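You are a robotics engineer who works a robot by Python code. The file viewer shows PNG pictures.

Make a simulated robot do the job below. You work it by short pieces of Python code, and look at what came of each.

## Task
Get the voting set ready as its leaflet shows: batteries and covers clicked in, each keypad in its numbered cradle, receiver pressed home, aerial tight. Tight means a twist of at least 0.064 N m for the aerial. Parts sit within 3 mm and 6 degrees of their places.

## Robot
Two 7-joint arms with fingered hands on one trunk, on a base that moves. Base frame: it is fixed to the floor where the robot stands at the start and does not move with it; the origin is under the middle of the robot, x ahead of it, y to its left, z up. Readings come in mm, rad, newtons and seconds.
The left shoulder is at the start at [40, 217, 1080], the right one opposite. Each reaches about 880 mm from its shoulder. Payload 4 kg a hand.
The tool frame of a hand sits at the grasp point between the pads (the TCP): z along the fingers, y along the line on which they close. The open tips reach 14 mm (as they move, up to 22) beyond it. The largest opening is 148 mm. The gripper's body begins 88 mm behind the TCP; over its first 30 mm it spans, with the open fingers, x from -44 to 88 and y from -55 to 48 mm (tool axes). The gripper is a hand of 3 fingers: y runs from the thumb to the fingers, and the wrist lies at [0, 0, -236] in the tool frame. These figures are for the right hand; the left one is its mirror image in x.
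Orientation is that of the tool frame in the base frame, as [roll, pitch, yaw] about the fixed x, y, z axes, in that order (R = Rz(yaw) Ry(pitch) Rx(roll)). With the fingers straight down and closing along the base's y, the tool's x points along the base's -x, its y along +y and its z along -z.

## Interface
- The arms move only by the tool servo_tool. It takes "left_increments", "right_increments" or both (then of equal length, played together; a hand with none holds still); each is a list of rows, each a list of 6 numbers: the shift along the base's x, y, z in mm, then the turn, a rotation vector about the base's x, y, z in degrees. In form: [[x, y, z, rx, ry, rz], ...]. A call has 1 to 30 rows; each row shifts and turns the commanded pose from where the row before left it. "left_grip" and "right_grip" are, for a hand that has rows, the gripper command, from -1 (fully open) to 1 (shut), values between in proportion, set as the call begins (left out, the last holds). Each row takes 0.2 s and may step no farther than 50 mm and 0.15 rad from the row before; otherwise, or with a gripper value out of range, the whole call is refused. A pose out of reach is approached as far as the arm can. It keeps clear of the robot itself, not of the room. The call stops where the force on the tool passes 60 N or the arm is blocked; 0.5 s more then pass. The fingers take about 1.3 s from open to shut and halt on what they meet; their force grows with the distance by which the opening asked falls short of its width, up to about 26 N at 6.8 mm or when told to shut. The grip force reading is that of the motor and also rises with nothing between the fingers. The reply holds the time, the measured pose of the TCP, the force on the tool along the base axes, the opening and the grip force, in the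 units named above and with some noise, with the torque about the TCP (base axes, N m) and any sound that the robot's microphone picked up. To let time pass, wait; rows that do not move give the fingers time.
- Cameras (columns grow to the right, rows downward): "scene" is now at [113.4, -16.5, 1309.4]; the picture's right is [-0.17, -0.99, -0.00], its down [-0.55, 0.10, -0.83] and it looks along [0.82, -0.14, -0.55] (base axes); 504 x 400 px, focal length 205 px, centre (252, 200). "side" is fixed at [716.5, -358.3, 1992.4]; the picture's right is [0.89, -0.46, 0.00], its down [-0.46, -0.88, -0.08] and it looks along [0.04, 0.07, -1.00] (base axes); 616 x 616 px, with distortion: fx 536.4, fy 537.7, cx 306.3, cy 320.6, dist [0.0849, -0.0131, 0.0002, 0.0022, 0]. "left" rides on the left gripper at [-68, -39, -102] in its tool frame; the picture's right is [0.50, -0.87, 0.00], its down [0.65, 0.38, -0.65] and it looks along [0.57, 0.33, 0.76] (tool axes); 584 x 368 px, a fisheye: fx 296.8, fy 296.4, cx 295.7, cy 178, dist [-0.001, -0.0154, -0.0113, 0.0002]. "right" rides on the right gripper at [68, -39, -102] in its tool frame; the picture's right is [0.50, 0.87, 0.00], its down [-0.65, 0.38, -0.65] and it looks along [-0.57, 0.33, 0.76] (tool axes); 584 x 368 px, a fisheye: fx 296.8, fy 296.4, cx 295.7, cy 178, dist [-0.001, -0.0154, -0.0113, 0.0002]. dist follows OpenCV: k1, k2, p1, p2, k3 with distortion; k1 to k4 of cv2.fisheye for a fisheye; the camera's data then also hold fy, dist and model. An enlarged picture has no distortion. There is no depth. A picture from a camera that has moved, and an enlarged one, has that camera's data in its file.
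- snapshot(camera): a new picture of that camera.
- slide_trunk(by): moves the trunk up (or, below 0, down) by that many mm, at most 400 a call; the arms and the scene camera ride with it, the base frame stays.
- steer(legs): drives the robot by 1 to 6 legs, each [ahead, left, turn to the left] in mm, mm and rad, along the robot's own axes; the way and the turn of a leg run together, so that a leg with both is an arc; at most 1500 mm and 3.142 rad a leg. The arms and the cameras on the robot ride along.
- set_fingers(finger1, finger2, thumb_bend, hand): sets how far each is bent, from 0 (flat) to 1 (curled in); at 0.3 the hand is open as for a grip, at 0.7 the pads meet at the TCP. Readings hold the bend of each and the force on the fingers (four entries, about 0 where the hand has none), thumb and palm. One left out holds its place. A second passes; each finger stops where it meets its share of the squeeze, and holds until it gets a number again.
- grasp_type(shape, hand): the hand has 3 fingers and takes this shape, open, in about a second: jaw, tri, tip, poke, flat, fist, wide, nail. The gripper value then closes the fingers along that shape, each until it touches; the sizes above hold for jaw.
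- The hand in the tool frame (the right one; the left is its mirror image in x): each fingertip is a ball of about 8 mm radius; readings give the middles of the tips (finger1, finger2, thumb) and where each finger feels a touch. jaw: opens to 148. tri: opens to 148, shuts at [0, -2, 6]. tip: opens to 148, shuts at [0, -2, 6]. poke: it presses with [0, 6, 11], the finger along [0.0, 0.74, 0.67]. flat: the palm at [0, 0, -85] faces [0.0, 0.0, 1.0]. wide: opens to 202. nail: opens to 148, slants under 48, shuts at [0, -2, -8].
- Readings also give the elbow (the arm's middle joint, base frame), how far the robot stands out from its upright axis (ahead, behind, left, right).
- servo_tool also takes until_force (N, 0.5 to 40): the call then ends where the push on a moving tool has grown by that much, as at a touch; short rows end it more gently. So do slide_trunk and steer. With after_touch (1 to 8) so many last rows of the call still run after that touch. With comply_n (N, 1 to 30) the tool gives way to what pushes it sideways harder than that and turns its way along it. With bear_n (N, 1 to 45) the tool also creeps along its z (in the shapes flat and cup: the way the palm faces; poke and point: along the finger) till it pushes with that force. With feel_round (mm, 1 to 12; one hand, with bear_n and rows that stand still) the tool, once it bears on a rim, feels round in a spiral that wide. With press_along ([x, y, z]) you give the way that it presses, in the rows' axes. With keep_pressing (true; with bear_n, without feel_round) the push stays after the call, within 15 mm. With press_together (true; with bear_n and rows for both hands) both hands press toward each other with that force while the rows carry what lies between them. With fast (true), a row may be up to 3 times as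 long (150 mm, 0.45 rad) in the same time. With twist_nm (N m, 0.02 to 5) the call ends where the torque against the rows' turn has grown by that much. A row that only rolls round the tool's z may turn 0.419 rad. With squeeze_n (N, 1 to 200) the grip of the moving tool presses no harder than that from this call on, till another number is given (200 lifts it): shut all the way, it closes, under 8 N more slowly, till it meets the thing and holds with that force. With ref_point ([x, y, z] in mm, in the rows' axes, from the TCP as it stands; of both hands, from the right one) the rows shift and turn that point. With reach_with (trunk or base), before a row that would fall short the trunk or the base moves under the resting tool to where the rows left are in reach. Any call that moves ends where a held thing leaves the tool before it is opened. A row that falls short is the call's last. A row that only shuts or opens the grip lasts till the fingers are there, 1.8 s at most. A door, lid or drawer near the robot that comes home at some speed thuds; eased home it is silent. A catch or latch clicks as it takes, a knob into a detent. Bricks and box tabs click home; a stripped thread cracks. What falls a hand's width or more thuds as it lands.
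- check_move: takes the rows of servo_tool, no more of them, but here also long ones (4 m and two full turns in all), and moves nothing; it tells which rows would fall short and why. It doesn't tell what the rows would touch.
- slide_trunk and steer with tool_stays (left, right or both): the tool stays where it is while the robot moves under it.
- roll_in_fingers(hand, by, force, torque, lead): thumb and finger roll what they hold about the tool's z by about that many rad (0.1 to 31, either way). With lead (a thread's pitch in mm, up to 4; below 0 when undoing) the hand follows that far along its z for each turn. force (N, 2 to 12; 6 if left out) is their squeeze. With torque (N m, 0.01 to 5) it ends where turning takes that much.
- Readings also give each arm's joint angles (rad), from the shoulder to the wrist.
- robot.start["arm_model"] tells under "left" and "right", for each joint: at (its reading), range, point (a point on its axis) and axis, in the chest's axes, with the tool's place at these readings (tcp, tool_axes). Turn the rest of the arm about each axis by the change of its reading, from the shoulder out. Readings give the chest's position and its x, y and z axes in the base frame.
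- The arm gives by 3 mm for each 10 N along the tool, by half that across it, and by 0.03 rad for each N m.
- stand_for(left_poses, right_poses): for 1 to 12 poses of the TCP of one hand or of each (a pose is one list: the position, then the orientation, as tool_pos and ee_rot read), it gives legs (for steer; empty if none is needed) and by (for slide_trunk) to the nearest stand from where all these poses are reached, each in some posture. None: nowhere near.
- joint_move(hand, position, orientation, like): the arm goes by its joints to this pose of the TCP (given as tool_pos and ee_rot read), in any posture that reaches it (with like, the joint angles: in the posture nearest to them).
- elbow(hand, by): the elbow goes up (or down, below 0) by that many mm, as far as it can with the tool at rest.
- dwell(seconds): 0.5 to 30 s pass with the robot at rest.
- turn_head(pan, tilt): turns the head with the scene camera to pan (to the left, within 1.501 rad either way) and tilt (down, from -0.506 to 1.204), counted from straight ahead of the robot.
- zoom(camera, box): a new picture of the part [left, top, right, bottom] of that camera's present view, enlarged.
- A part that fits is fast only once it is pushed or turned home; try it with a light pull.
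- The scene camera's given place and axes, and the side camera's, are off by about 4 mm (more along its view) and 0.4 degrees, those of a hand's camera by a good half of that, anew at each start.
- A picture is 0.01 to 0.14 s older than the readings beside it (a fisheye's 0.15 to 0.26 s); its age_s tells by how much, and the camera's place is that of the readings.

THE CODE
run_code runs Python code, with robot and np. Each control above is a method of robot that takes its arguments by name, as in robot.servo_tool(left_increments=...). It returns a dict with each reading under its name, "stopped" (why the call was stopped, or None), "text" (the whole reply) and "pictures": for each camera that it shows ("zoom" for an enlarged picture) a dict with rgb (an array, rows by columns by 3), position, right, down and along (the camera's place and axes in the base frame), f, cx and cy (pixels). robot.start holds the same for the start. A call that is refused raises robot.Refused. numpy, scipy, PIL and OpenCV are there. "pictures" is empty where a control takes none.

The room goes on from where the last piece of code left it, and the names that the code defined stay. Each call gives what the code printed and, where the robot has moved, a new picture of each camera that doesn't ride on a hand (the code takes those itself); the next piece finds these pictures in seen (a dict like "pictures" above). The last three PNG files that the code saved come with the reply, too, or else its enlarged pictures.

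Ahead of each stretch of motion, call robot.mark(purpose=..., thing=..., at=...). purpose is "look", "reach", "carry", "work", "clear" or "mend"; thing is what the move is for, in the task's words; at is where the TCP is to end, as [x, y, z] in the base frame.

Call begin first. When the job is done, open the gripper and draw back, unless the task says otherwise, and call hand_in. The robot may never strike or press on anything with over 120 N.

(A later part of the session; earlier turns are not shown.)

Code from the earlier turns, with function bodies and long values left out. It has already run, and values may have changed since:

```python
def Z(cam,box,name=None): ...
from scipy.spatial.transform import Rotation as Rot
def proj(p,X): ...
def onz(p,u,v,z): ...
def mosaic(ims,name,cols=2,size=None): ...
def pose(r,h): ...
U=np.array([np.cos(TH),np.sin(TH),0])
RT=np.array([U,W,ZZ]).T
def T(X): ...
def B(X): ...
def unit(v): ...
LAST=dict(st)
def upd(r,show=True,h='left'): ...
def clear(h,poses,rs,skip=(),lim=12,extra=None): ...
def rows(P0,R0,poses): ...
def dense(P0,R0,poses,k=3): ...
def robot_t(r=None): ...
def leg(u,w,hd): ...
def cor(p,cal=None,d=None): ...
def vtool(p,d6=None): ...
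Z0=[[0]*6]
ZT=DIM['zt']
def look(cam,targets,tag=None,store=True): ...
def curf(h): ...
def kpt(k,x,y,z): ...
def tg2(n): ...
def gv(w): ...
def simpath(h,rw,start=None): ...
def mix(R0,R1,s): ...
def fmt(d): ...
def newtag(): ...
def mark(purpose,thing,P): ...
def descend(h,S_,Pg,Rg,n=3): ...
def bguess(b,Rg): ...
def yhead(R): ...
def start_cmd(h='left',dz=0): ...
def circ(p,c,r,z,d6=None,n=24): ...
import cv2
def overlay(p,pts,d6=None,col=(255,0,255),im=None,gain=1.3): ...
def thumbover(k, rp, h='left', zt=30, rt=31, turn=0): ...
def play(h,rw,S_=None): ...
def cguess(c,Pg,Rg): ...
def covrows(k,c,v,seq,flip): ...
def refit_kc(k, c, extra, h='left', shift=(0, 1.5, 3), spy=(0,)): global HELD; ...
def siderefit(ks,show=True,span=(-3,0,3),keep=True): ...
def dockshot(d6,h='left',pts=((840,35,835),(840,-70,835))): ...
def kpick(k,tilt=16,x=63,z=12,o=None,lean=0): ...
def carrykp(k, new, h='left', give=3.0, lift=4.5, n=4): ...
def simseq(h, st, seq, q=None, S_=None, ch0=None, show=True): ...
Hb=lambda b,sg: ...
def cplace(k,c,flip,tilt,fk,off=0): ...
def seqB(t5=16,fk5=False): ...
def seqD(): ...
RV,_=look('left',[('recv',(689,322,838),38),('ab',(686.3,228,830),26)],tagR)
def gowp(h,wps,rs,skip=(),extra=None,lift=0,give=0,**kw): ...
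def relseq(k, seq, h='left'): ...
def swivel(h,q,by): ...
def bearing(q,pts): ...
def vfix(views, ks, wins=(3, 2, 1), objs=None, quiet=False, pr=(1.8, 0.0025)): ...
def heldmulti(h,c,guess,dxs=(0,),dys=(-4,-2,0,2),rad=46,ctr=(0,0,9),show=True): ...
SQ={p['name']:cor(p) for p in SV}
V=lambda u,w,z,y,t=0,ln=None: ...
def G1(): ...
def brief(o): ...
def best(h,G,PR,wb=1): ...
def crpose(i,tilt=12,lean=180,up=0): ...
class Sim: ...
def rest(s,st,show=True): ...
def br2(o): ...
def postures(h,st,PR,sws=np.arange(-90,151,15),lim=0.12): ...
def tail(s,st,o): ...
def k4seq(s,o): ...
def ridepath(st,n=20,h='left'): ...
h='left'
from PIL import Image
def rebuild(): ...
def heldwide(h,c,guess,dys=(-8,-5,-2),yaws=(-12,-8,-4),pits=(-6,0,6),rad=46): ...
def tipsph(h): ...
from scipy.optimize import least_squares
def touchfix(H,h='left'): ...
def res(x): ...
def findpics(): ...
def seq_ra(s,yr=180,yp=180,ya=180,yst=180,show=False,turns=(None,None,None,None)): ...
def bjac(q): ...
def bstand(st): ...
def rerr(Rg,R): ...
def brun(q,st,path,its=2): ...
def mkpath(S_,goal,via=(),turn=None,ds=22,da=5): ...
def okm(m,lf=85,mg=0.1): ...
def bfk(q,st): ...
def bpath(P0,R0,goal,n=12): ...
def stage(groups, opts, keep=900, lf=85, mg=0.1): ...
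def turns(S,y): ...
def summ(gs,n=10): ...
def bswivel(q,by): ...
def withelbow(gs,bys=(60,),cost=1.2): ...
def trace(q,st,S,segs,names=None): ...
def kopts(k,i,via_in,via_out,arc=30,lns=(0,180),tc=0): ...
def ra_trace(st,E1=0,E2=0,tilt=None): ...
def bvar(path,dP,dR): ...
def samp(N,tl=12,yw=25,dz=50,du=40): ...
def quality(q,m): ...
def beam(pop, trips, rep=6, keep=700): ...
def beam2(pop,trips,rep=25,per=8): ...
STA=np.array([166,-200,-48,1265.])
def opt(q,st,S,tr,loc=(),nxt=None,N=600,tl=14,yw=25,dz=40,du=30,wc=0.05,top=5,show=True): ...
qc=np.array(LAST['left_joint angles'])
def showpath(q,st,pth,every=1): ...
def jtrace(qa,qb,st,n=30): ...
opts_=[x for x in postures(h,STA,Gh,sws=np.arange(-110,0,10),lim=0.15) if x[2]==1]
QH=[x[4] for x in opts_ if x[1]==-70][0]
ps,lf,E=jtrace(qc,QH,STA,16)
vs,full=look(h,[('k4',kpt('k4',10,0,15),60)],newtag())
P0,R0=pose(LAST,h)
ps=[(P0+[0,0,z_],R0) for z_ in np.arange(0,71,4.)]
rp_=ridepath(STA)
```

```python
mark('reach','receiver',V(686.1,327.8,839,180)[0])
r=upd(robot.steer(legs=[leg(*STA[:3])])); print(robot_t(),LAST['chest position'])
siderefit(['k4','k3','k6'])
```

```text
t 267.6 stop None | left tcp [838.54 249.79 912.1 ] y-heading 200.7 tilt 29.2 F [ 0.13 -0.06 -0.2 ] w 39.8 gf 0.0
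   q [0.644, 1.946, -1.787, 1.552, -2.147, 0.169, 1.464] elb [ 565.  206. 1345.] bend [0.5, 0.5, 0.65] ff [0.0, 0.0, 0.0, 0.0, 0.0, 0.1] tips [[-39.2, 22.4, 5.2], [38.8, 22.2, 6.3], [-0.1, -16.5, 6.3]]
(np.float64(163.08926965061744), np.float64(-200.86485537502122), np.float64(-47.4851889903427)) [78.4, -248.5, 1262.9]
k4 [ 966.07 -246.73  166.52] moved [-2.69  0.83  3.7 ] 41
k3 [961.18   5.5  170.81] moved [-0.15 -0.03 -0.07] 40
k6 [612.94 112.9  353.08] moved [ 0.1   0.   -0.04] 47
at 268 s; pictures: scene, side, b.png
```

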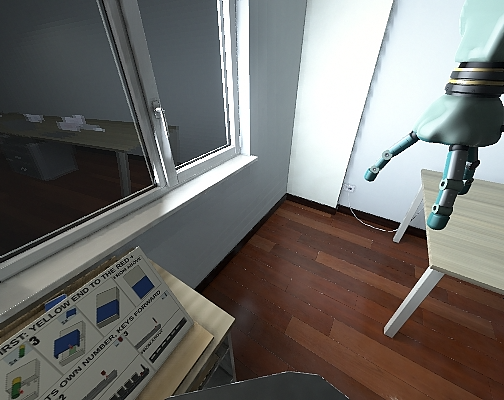

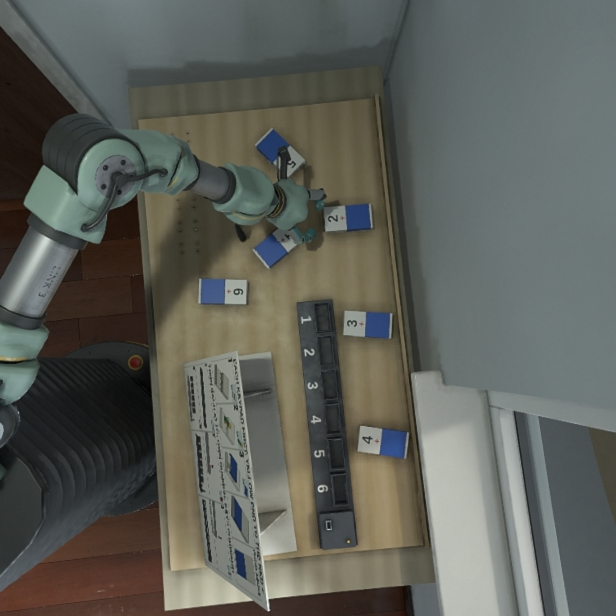

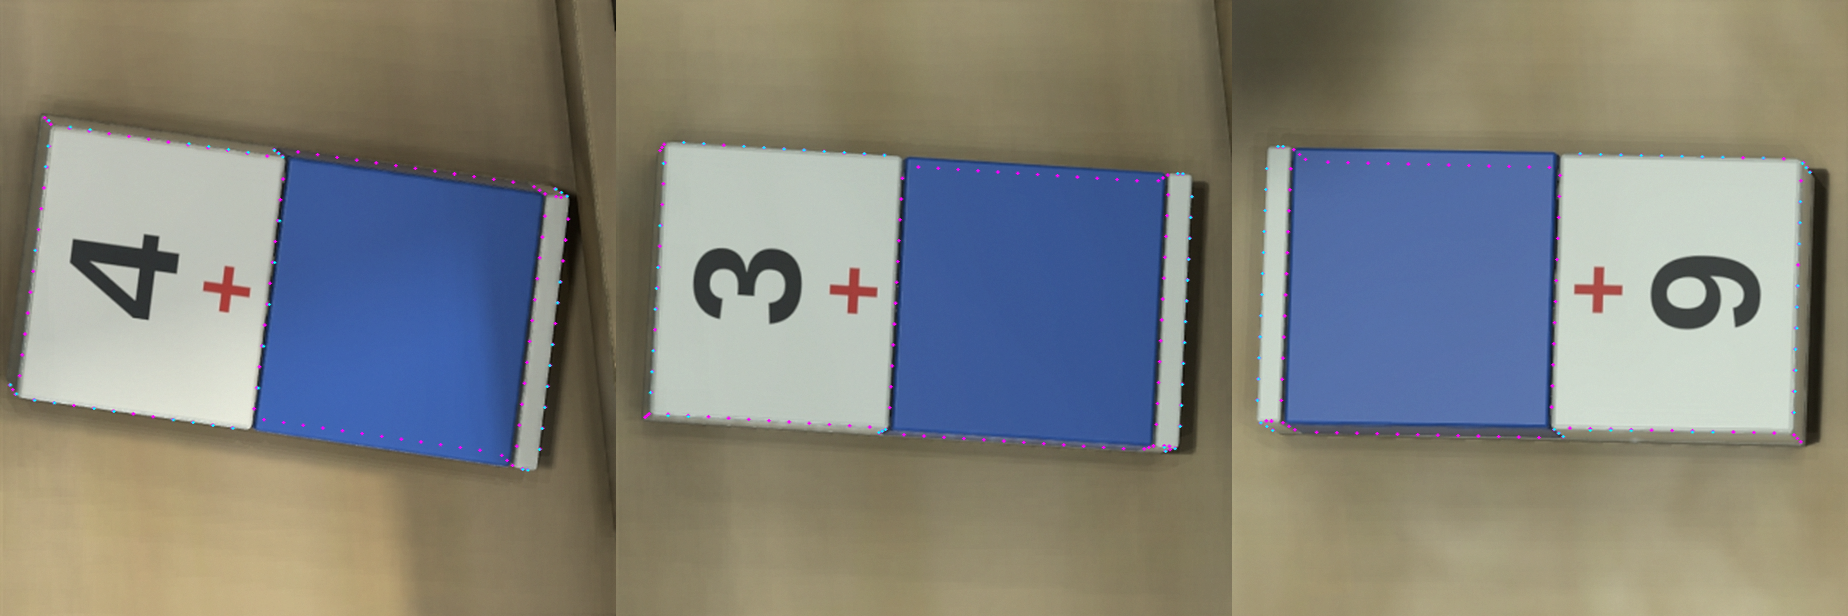

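```python
z1=Z('scene',[40,250,200,400]); z2=np.array(Image.open('pics/005_zoom.png').convert('RGB')); z3=np.array(Image.open('pics/006_zoom.png').convert('RGB'))
mosaic([cv2.resize(z1['rgb'],None,fx=1.6,fy=1.6),cv2.resize(z2[170:400,20:400],None,fx=2.4,fy=2.4,interpolation=cv2.INTER_CUBIC),cv2.resize(z3[180:380,10:350],None,fx=2.6,fy=2.6,interpolation=cv2.INTER_CUBIC)],'a.png',cols=2)
def cst(): return np.array([*robot_t(),LAST['chest position'][2]])
qc=np.array(LAST['left_joint angles']); Gh=V(686.1,327.8+0,895,180)
QH=[x for x in postures(h,cst(),Gh,sws=np.array([-70]),lim=0.1) if x[2]==1][0][4]; print(QH)
ps,lf,E=jtrace(qc,QH,cst(),24); print(fmt(clear(h,ps,curf(h),lim=30)))
```

```text
[ 1.61  2.23 -2.03  1.33 -1.88  1.36 -0.48]
{'recv': 15.6}
at 268 s; pictures: a.png
```

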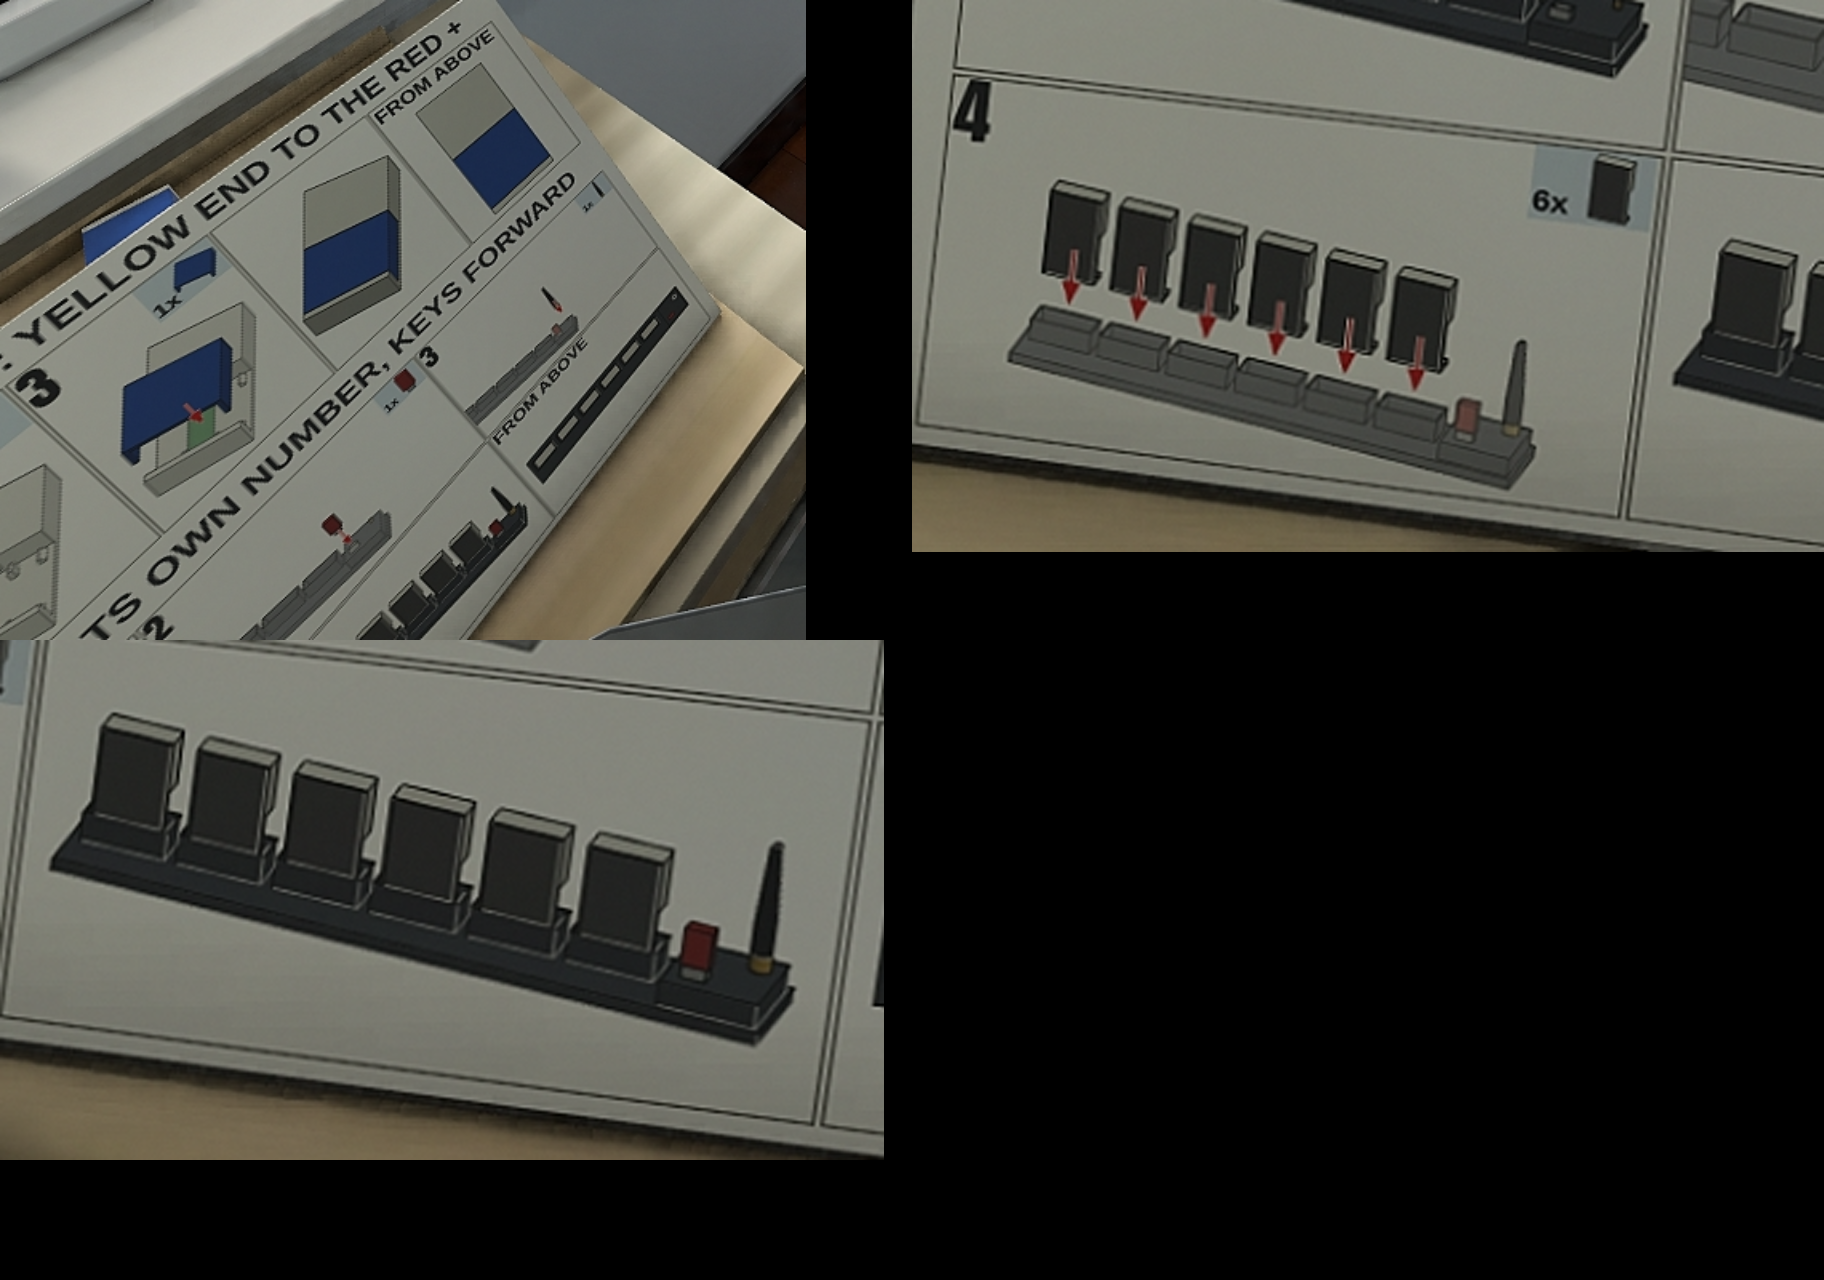

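```python
Gh=V(686.1,327.8,900,180); QH=[x for x in postures(h,cst(),Gh,sws=np.array([-70]),lim=0.1) if x[2]==1][0][4]
def eul(R): return [float(x) for x in Rot.from_matrix(R).as_euler('xyz')]
try:
    r=upd(robot.joint_move(hand='left',position=[float(x) for x in Gh[0]],orientation=eul(Gh[1]),like=[float(x) for x in QH])); print(QH, r['text'][-400:])
except robot.Refused as ex: print('refused',ex)
vs,full=look(h,[('recv',(686.1,327.8,835),34),('ab',(686.3,228,830),40),tg2('k5'),tg2('k1')],newtag()); mosaic(vs+[full],'a.png',cols=3)
```

```text
t 270.5 stop None | left tcp [686.53 328.47 900.5 ] y-heading 180.1 tilt 0.2 F [-0.48  0.13 -0.6 ] w 39.8 gf 0.0
   q [1.515, 2.231, -2.025, 1.344, -1.773, 1.288, -0.456] elb [ 440.  272. 1260.] bend [0.5, 0.5, 0.65] ff [0.0, 0.0, 0.1, 0.0, 0.0, 0.0] tips [[-39.2, 22.4, 5.2], [38.8, 22.2, 6.3], [-0.1, -16.5, 6.3]]
[ 1.6   2.24 -2.01  1.33 -1.87  1.37 -0.48] ight_joint angles: [-0.052, 2.51, 0.248, 1.841, -1.162, 1.738, 1.396]
right_elbow: [-294.2, -473.9, 1557.0]
trunk travel left (down, up): [-434.0, 72.0]
robot x, y, heading: [76.4, -247.2, -1.213]
stands out: [436.0, 276.0, 846.0, 501.0]
chest position: [77.3, -246.8, 1262.0]
chest axes: [[0.3491, -0.9371, -0.0009], [0.9371, 0.3491, -0.0011], [0.0014, -0.0005, 1.0]]
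head pan, tilt: [-0.173, 0.583]
not in view k5
at 271 s; pictures: scene, side, a.png
```

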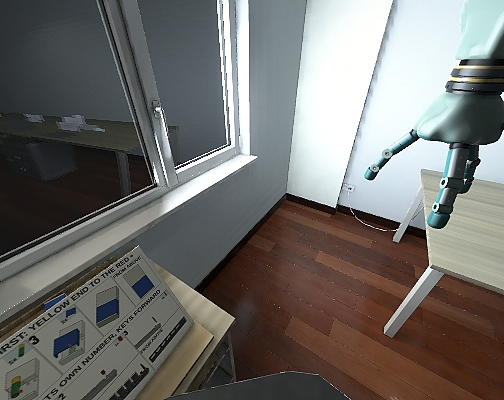

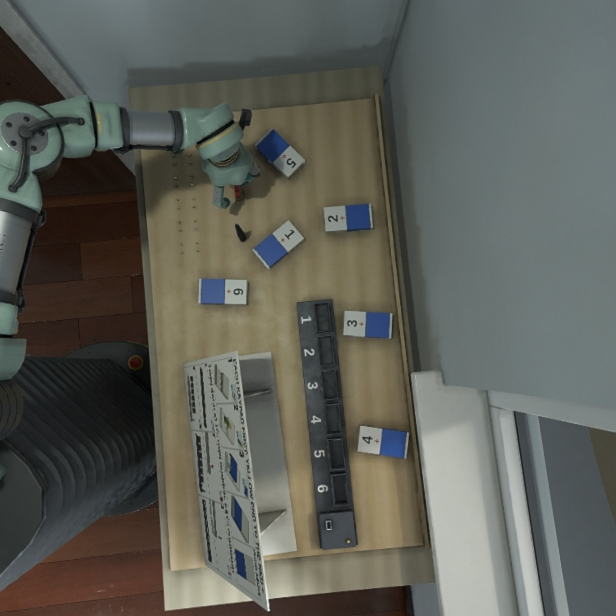

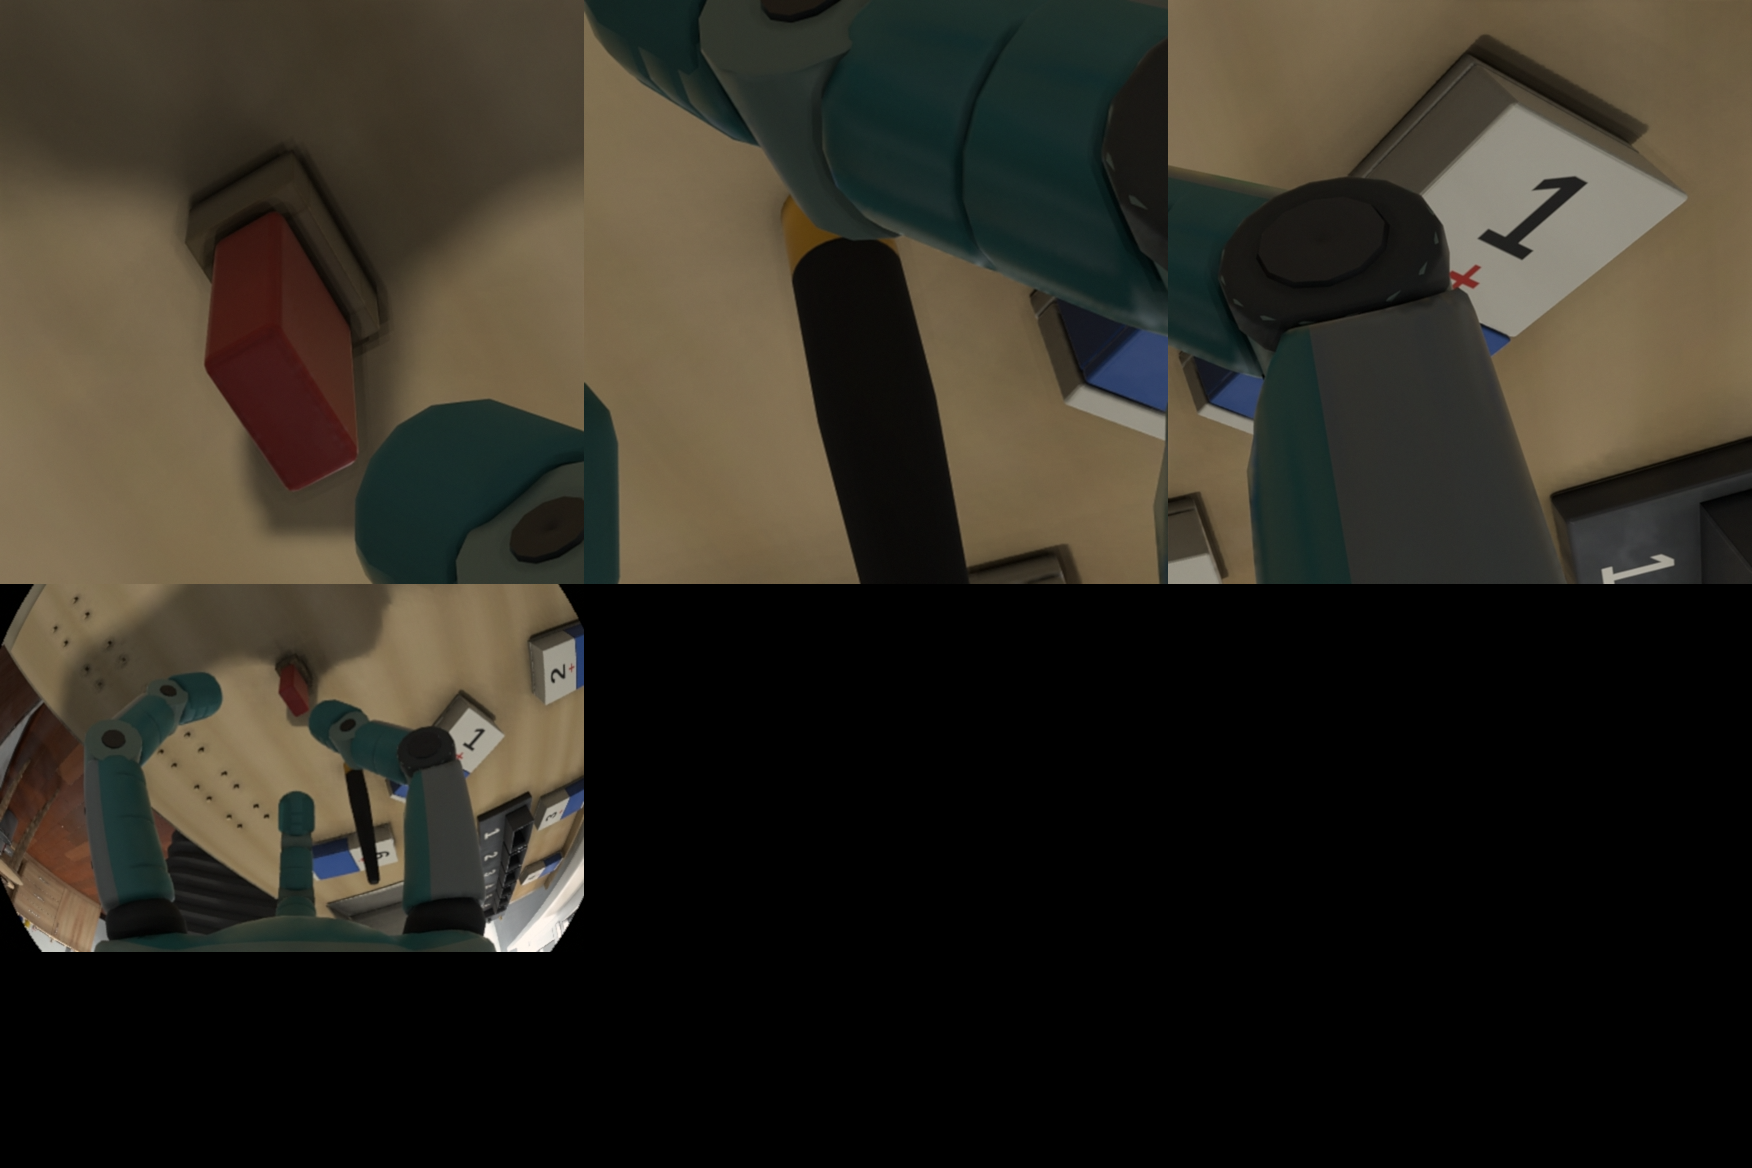

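```python
from scipy.spatial import ConvexHull
def redness(im): im=im.astype(float); return (im[...,0]-im[...,1])/(im[...,0]+im[...,1]+8)
def teal(im): im=cv2.GaussianBlur(im.astype(np.float32),(0,0),1.2); return (im[...,1]>im[...,0]*1.18+2)&(im[...,2]>im[...,0]*1.12)
def contour(im,f,thr,seed=None,tealpad=7,step=4):
    g=cv2.GaussianBlur(f.astype(np.float32),(0,0),1.0); m=(g>thr).astype(np.uint8); m=cv2.morphologyEx(m,cv2.MORPH_OPEN,np.ones((3,3),np.uint8))
    cs,_=cv2.findContours(m,cv2.RETR_EXTERNAL,cv2.CHAIN_APPROX_NONE); cs=[c for c in cs if cv2.contourArea(c)>250]
    if seed is not None: cs=[c for c in cs if cv2.pointPolygonTest(c,(float(seed[0]),float(seed[1])),True)>-60]
    pts=np.vstack([c[::step,0] for c in cs]).astype(float); tm=cv2.dilate(teal(im).astype(np.uint8),np.ones((2*tealpad+1,)*2,np.uint8))
    k_=(tm[pts[:,1].astype(int),pts[:,0].astype(int)]==0)&(pts.min(1)>2)&(pts[:,0]<im.shape[1]-3)&(pts[:,1]<im.shape[0]-3); return pts[k_]
def hulld(pts,poly):
    hl=ConvexHull(poly); return (pts@hl.equations[:,:2].T+hl.equations[:,2]).max(1)+0.5
_sp=np.array([unit(np.array(x,float)) for x in [(1,0,0),(0,1,0),(0,0,1),(1,1,0),(1,0,1),(0,1,1),(1,1,1)]])
def rbox(a,b,c0,c1,r=0.9):
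    return np.array([[sx*(a-r+r*s[0]),sy*(b-r+r*s[1]),(c1-r+r*s[2]) if sz>0 else (c0+r-r*s[2])] for sx in(1,-1) for sy in(1,-1) for sz in(1,-1) for s in _sp])
def pose6(x): return B(x[:3]),RT@Rot.from_euler('ZYX',x[3:6],degrees=True).as_matrix()
print(np.allclose(RT@[1,0,0],U))
RVW=[(cor(vs[0]),(290,350)),(SQ['recv'],(270,260)),(cor(RV[0]),(360,280))]
CP=[contour(p['rgb'],redness(p['rgb']),0.27,sd) for p,sd in RVW]
def res(x):
    P,R=pose6([x[0],x[1],0,x[2],0,0]); M=P+rbox(x[3],x[4],x[5],x[6])@R.T; out=[]
    for j,((p,sd),c) in enumerate(zip(RVW,CP)):
        d=B(x[7+3*(j-1):10+3*(j-1)]) if j else 0; sc=np.linalg.norm(M.mean(0)-p['position'])/p['f']; out.append(hulld(c,proj(p,M+d))*sc/0.15/np.sqrt(len(c)/25))
    return np.concatenate(out+[x[7:]/1.0])
s_=least_squares(res,np.r_[686.1,327.8,0,4.8,9.65,822,855.7,np.zeros(6)],loss='soft_l1'); x=s_.x; print(x.round(2),s_.cost)
ims=[]
for j,((p,sd),c) in enumerate(zip(RVW,CP)):
    P,R=pose6([x[0],x[1],0,x[2],0,0]); M=P+rbox(x[3],x[4],x[5],x[6])@R.T+(B(x[7+3*(j-1):10+3*(j-1)]) if j else 0); im=np.clip(p['rgb']*1.5,0,255).astype(np.uint8); pr=proj(p,M); hl=pr[ConvexHull(pr).vertices]
    cv2.polylines(im,[np.round(hl*16).astype(np.int32)],True,(0,255,255),1,cv2.LINE_AA,4)
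    for u_ in c: cv2.circle(im,(int(u_[0]),int(u_[1])),1,(255,255,0),-1)
    ims.append(im)
mosaic(ims,'a.png',cols=3)
```

```text
True
[684.42 328.44   1.17   4.32   9.58 824.75 858.37   1.19  -1.32  -0.41  -0.19  -4.65  -0.14] 417.2942761844014
at 271 s; pictures: a.png
```

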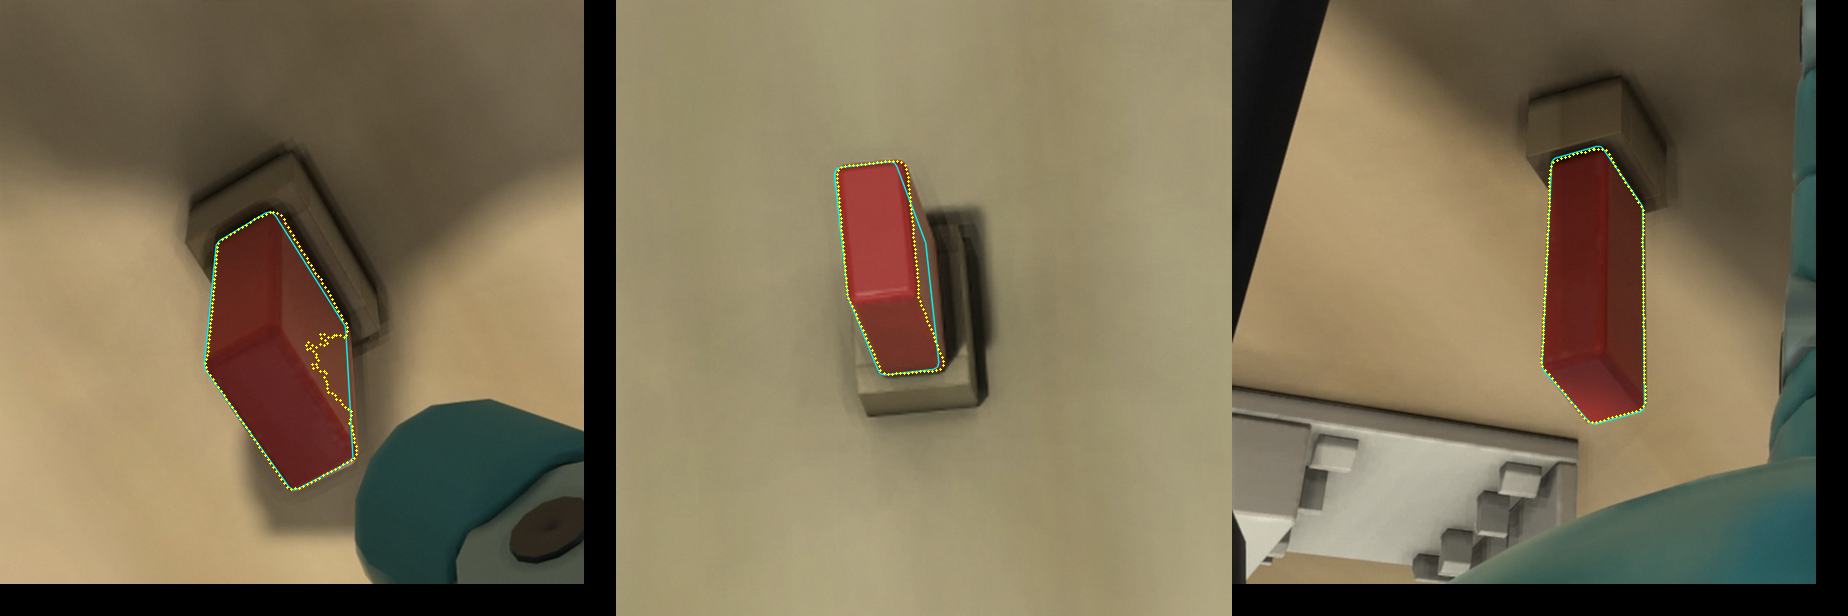

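```python
CP=[contour(p['rgb'],redness(p['rgb']),th,sd) for (p,sd),th in zip(RVW,(0.185,0.15,0.22))]
s_=least_squares(res,np.r_[686.1,327.8,0,4.8,9.65,822,855.7,np.zeros(6)],loss='cauchy'); x=s_.x; print(x.round(2),s_.cost)
def drawhull(p,M,c=None,gain=1.5,im=None,col=(0,255,255)):
    im=np.clip(p['rgb']*gain,0,255).astype(np.uint8) if im is None else im; pr=proj(p,M); hl=pr[ConvexHull(pr).vertices]
    cv2.polylines(im,[np.round(hl*16).astype(np.int32)],True,col,1,cv2.LINE_AA,4)
    if c is not None:
        for u_ in c: cv2.circle(im,(int(u_[0]),int(u_[1])),1,(255,255,0),-1)
    return im
P,R=pose6([x[0],x[1],0,x[2],0,0]); M=P+rbox(x[3],x[4],x[5],x[6])@R.T
mosaic([drawhull(p,M+(B(x[7+3*(j-1):10+3*(j-1)]) if j else 0),c) for j,((p,sd),c) in enumerate(zip(RVW,CP))],'a.png',cols=3)
p=RVW[0][0]; print([T(onz(p,*px,ZT)).round(1) for px in [(292,149),(189,205),(378,296)]])
```

```text
[684.17 327.49   0.02   4.84   9.79 822.21 856.54   1.83   0.11   0.18   2.22   2.04  -1.48] 14.056813242267296
[array([692. , 338.9, 811.8]), array([676.3, 339.4, 811.8]), array([692.1, 315.3, 811.8])]
at 271 s; pictures: a.png
```

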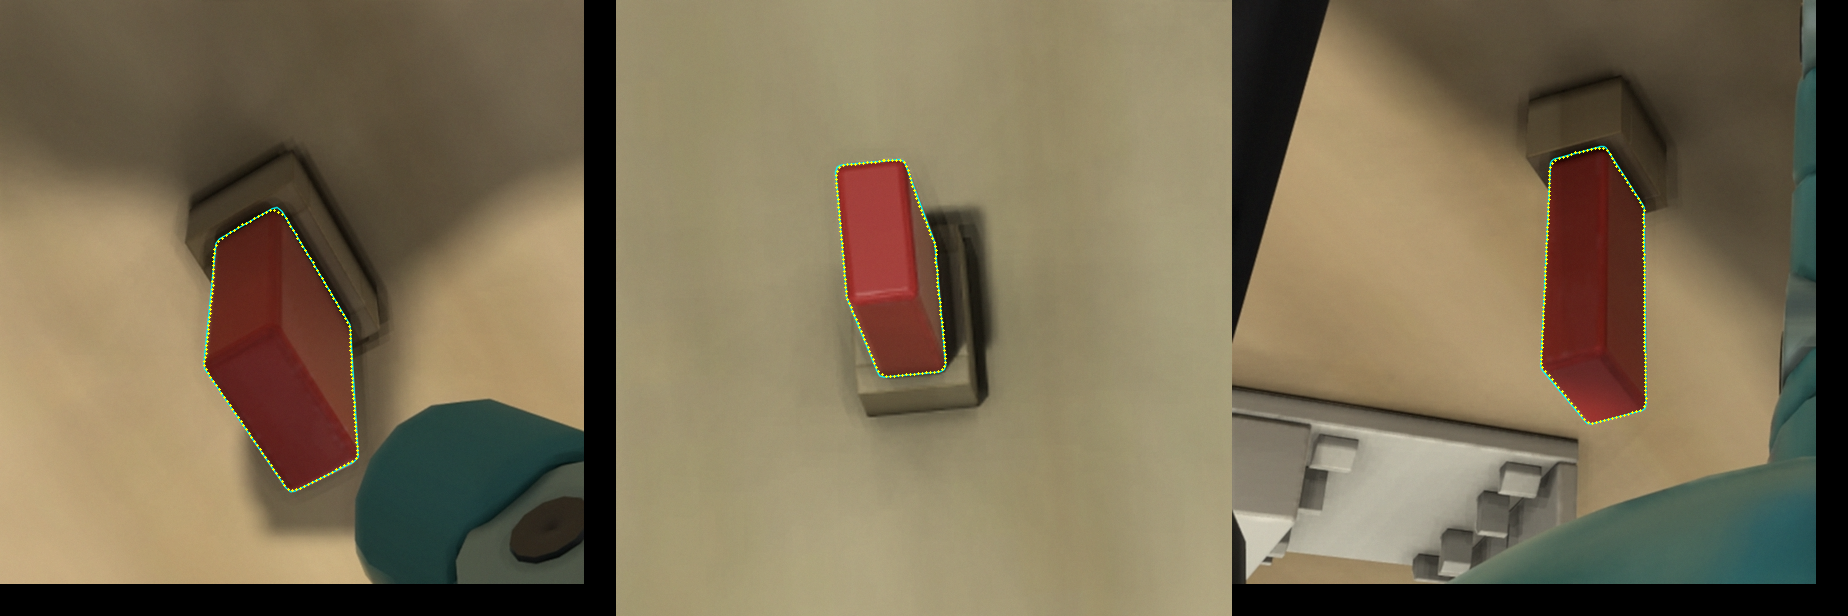

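```python
RD=(4.8,9.75,34.2)
S_=vtool(vs[0],None); Gp=V(684.2-5.5,327.4,836.5,180); rw=descend(h,S_,*Gp,n=4) 
fr=np.cumsum([0.22,0.33,0.3,0.15]); d_=Gp[0]-S_[0]; lat=np.array([d_[0],d_[1],0]); rw=rows(*S_,[(S_[0]+lat*min(1,f_*1.8)+[0,0,d_[2]*f_],mix(S_[1],Gp[1],min(1,f_*1.8))) for f_ in fr]); print(np.array(rw).round(1))
print(fmt(clear(h,dense(*S_,play(h,rw,S_)),[(26,-8)]*3,lim=15))); simpath(h,rw)
mark('reach','receiver',Gp[0])
r=upd(robot.servo_tool(left_increments=rw,left_grip=gv(36),squeeze_n=10))
def rfit(x0,tag=None,th=0.185,prior=(3,3,3,4,4,4),rad=30,show=True,extra=()):
    # pose (table frame) of the receiver's body, origin at the middle of its underside
    P,R=pose6(x0); vs,full=look(h,[('recv',T(P+R@[0,0,14.]),rad)]+list(extra),tag or newtag()); p=cor(vs[0]); sd=proj(p,[P+R@[0,0,17.]])[0]; c=contour(p['rgb'],redness(p['rgb']),th,sd); M0=rbox(RD[0],RD[1],0,RD[2]); sc=np.linalg.norm(P-p['position'])/p['f']
    def res(x): P,R=pose6(x); return np.r_[hulld(c,proj(p,P+M0@R.T))*sc/0.12/np.sqrt(len(c)/40),(x-x0)/np.array(prior)]
    x=least_squares(res,x0,loss='soft_l1').x; s_=least_squares(res,x,loss='cauchy'); x=s_.x; P,R=pose6(x); Pt,Rt=vtool(vs[0],None); H=(Rt.T@(P-Pt),Rt.T@R); print('receiver',x.round(2),'n',len(c),'cost %.1f'%s_.cost,'in tool',H[0].round(2))
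    if show: mosaic([drawhull(p,P+M0@R.T,c)]+vs[1:]+[full],'a.png',cols=3)
    return x,H,vs
xr,HR,vs=rfit(np.array([684.2,327.4,822.2,0,0,0]),prior=(3,3,3,.3,.3,.3))
```

```text
[[ -2.9   0.7 -14.1  -0.1   0.   -0. ]
 [ -4.4   1.1 -21.1  -0.1   0.   -0. ]
 [ -0.1   0.  -19.2  -0.    0.   -0. ]
 [  0.    0.   -9.6   0.    0.    0. ]]
{'recv': 0.7}
  sim: q end [ 1.7   2.2  -2.24  1.26 -1.79  1.18 -0.44] max err 0.0 elbow end [ 447.  270. 1217.] w range 270.0 274.0 zmin 1217.0 leaf 350
t 271.9 stop None | left tcp [678.84 326.14 836.9 ] y-heading 180.1 tilt 0.3 F [ 0.2  -0.24  0.4 ] w 36.5 gf 0.1
   q [1.719, 2.22, -2.234, 1.267, -1.822, 1.201, -0.44] elb [ 444.  267. 1214.] bend [0.65, 0.65, 0.54] ff [0.1, 0.0, 0.1, 0.0, 0.0, 0.0] tips [[-21.3, 12.9, -7.8], [23.6, 12.9, -8.4], [0.0, -26.1, -7.7]]
   extra {"left joints allow a turn about the tool's z of": [2.443, -3.84]}
receiver [684.15 328.1  821.82   0.1   -0.3    0.39] n 183 cost 9.9 in tool [-2.04 -5.83 14.39]
at 272 s; pictures: scene, side, a.png
```

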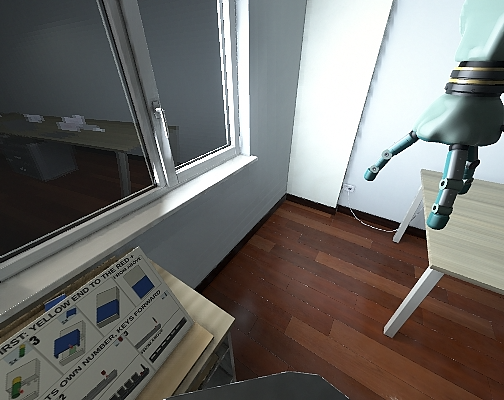

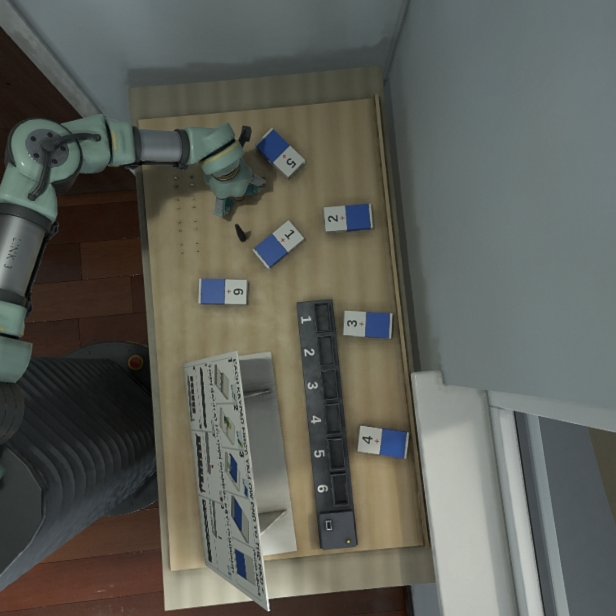

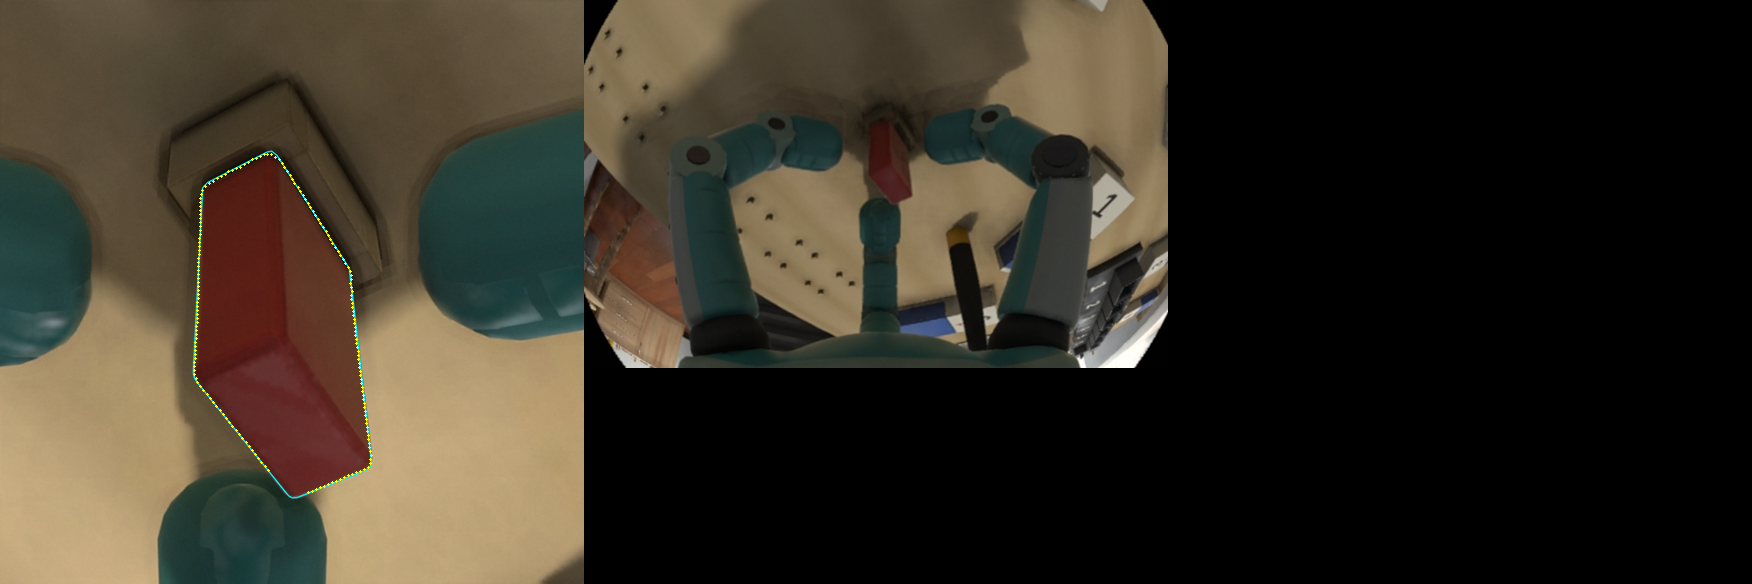

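```python
P0,R0=pose(LAST,h); d_=R0@np.array([HR[0][0],HR[0][1]+5.6,0])
r=upd(robot.servo_tool(left_increments=[[float(x) for x in np.r_[d_,0,0,0]]]+Z0*4,left_grip=1,squeeze_n=7))
xr,HR,vs=rfit(xr,prior=(3,3,3,3,3,3))
```

```text
t 273.6 stop None | left tcp [678.49 327.29 835.4 ] y-heading 180.1 tilt 0.2 F [-0.56  0.31 -0.1 ] w 13.6 gf 6.8
   q [1.723, 2.218, -2.238, 1.257, -1.819, 1.201, -0.449] elb [ 445.  266. 1215.] bend [0.74, 0.74, 0.59] ff [3.2, 2.7, 0.0, 0.1, 6.3, 0.0] tips [[-9.5, 7.5, -10.3], [8.3, 7.9, -10.3], [-0.3, -16.0, -9.1]]
   extra {'left_mean force': [0.13, -0.02, -0.08], 'left_touch': [[-8.0, 0.0, -6.9], [8.9, 0.4, -7.9], [0.2, -10.3, -8.5]], 'right_mean force': [0.0, 0.26, -0.12], "left joints allow a turn about the tool's z of": [2.443, -3.84]}
receiver [685.35 330.77 830.97  -4.77   0.92  -8.27] n 111 cost 97.7 in tool [-3.11 -7.17  3.99]
at 274 s; pictures: scene, side, a.png
```

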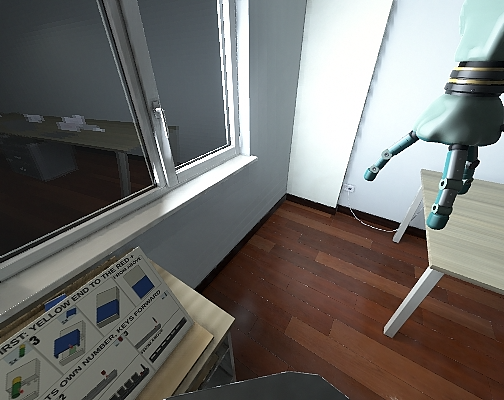

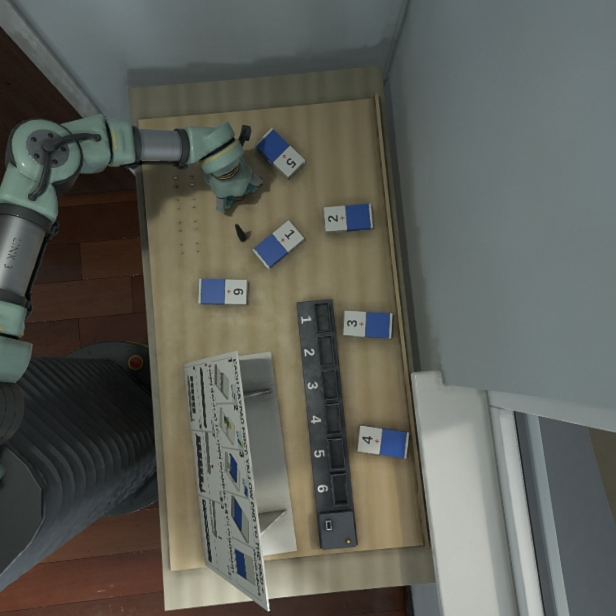

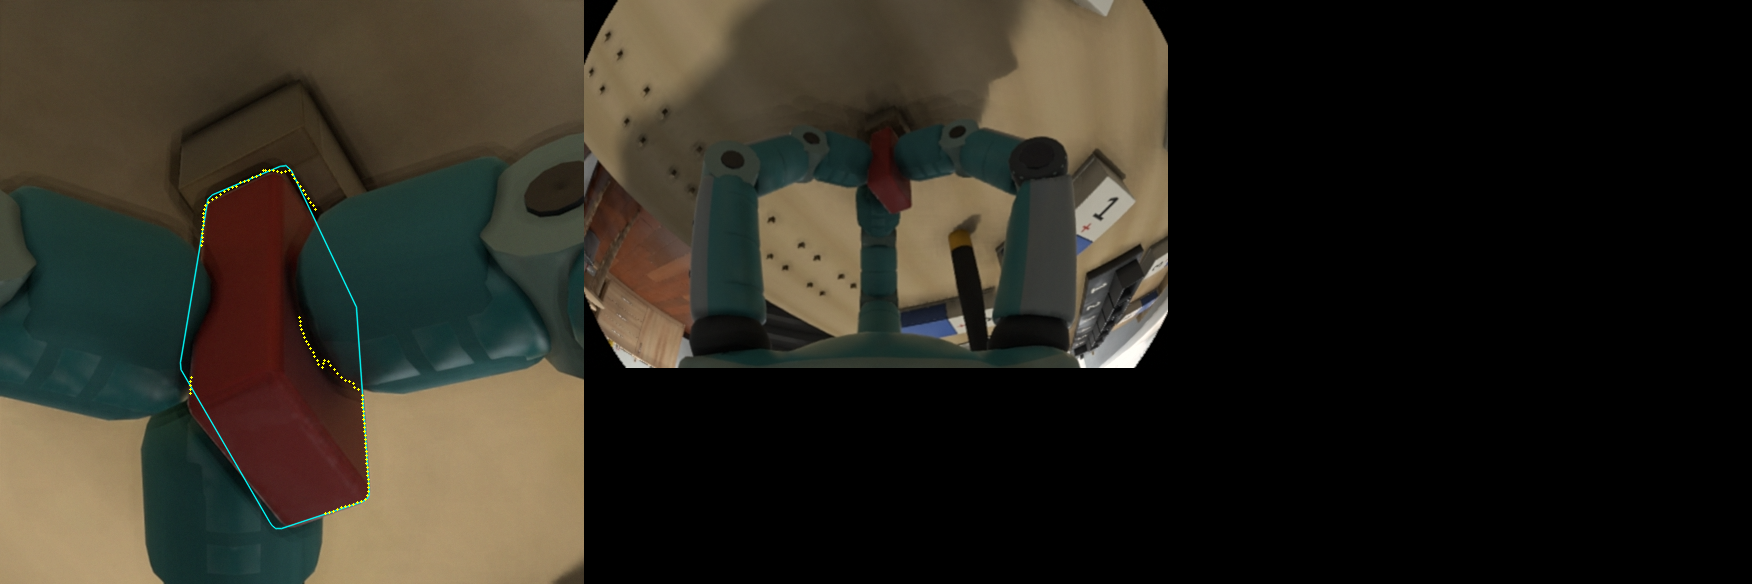

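```python
from scipy.ndimage import map_coordinates
def hulledges(p,M,f,win,tin,tout,stepp=6):
    pr=proj(p,M); hl=pr[ConvexHull(pr).vertices]; ctr=hl.mean(0); out=[]; ts=np.arange(-win-8,win+5.1,0.5); Hh,Ww=f.shape
    L=np.r_[0,np.cumsum(np.linalg.norm(np.roll(hl,-1,0)-hl,axis=1))]
    for s in np.arange(0,L[-1],stepp):
        i=np.searchsorted(L,s,'right')-1; a,b=hl[i],hl[(i+1)%len(hl)]; t=(b-a)/(L[i+1]-L[i]); x=a+t*(s-L[i]); n=np.array([t[1],-t[0]]); n*=np.sign(n@(x-ctr))
        X=x+ts[:,None]*n
        if X.min()<1 or X[:,0].max()>Ww-2 or X[:,1].max()>Hh-2: continue
        v=map_coordinates(f,[X[:,1],X[:,0]],order=1); vi=np.median(v[:10]); vo=np.median(v[-8:])
        if v[:10].min()<tin or v[-8:].max()>tout or vi-vo<0.06: continue
        g=-np.gradient(np.convolve(v,np.ones(3)/3,'same')); g[:12]=0; g[-6:]=0; j=np.argmax(g); w=np.maximum(g[j-3:j+4]-g[j]*.4,0); out.append(x+n*(ts[j-3:j+4]@w/w.sum()))
    return np.array(out)
def hullfit(p,M0,x0,f,tin,tout,prior,wins=(8,4,2,2),posef=pose6):
    x=np.array(x0,float); sc=np.linalg.norm(posef(x)[0]-p['position'])/p['f']
    for win in wins:
        P,R=posef(x); c=hulledges(p,P+M0@R.T,f,win,tin,tout)
        def res(x): P,R=posef(x); e=(hulld(c,proj(p,P+M0@R.T))-0.5)*sc/0.1; cc=max(1.2,win/2); return np.r_[np.sign(e)*cc*np.sqrt(np.log1p((e/cc)**2))/np.sqrt(max(1,len(c)/40)),(x-x0)/np.array(prior)]
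        s_=least_squares(res,x); x=s_.x
    return x,c,s_
def redf(p): return cv2.GaussianBlur((p['rgb'][...,0].astype(np.float32)-1.18*p['rgb'][...,1])/(p['rgb'][...,0].astype(np.float32)+p['rgb'][...,1]+30),(0,0),0.8)
def rfit(x0,tag=None,prior=(3,3,3,4,4,4),rad=32,show=True,extra=(),wins=(8,4,2,2),d6=None):
    P,R=pose6(x0); vs,full=look(h,[('recv',T(P+R@[0,0,12.]),rad)]+list(extra),tag or newtag()); p=cor(vs[0],None,d6); M0=rbox(RD[0]-.03,RD[1]-.03,0,RD[2]-.06)
    x,c,s_=hullfit(p,M0,x0,redf(p),0.07,0.06,prior,wins); P,R=pose6(x); Pt,Rt=vtool(vs[0],d6); H=(Rt.T@(P-Pt),Rt.T@R); print('receiver',x.round(2),'+-',np.sqrt(np.diag(np.linalg.inv(s_.jac.T@s_.jac))).round(2),'n',len(c),'cost %.1f'%s_.cost,'in tool',H[0].round(2))
    if show: mosaic([drawhull(p,P+M0@R.T,c)]+vs[1:]+[full],'a.png',cols=3)
    return x,H,vs
xr,HR,vs=rfit(np.array([684.2,328,822,0,0,0]),prior=(1.5,1.5,1,3,3,3)); print(HR[1].round(3))
```

```text
receiver [683.42 326.63 822.88   1.26  -2.96   0.74] +- [0.12 0.36 0.3  0.31 0.23 0.45] n 75 cost 23.3 in tool [ 1.05 -5.22 12.07]
[[-0.02 -1.    0.01]
 [-1.    0.02  0.05]
 [-0.05 -0.01 -1.  ]]
at 274 s; pictures: a.png
```

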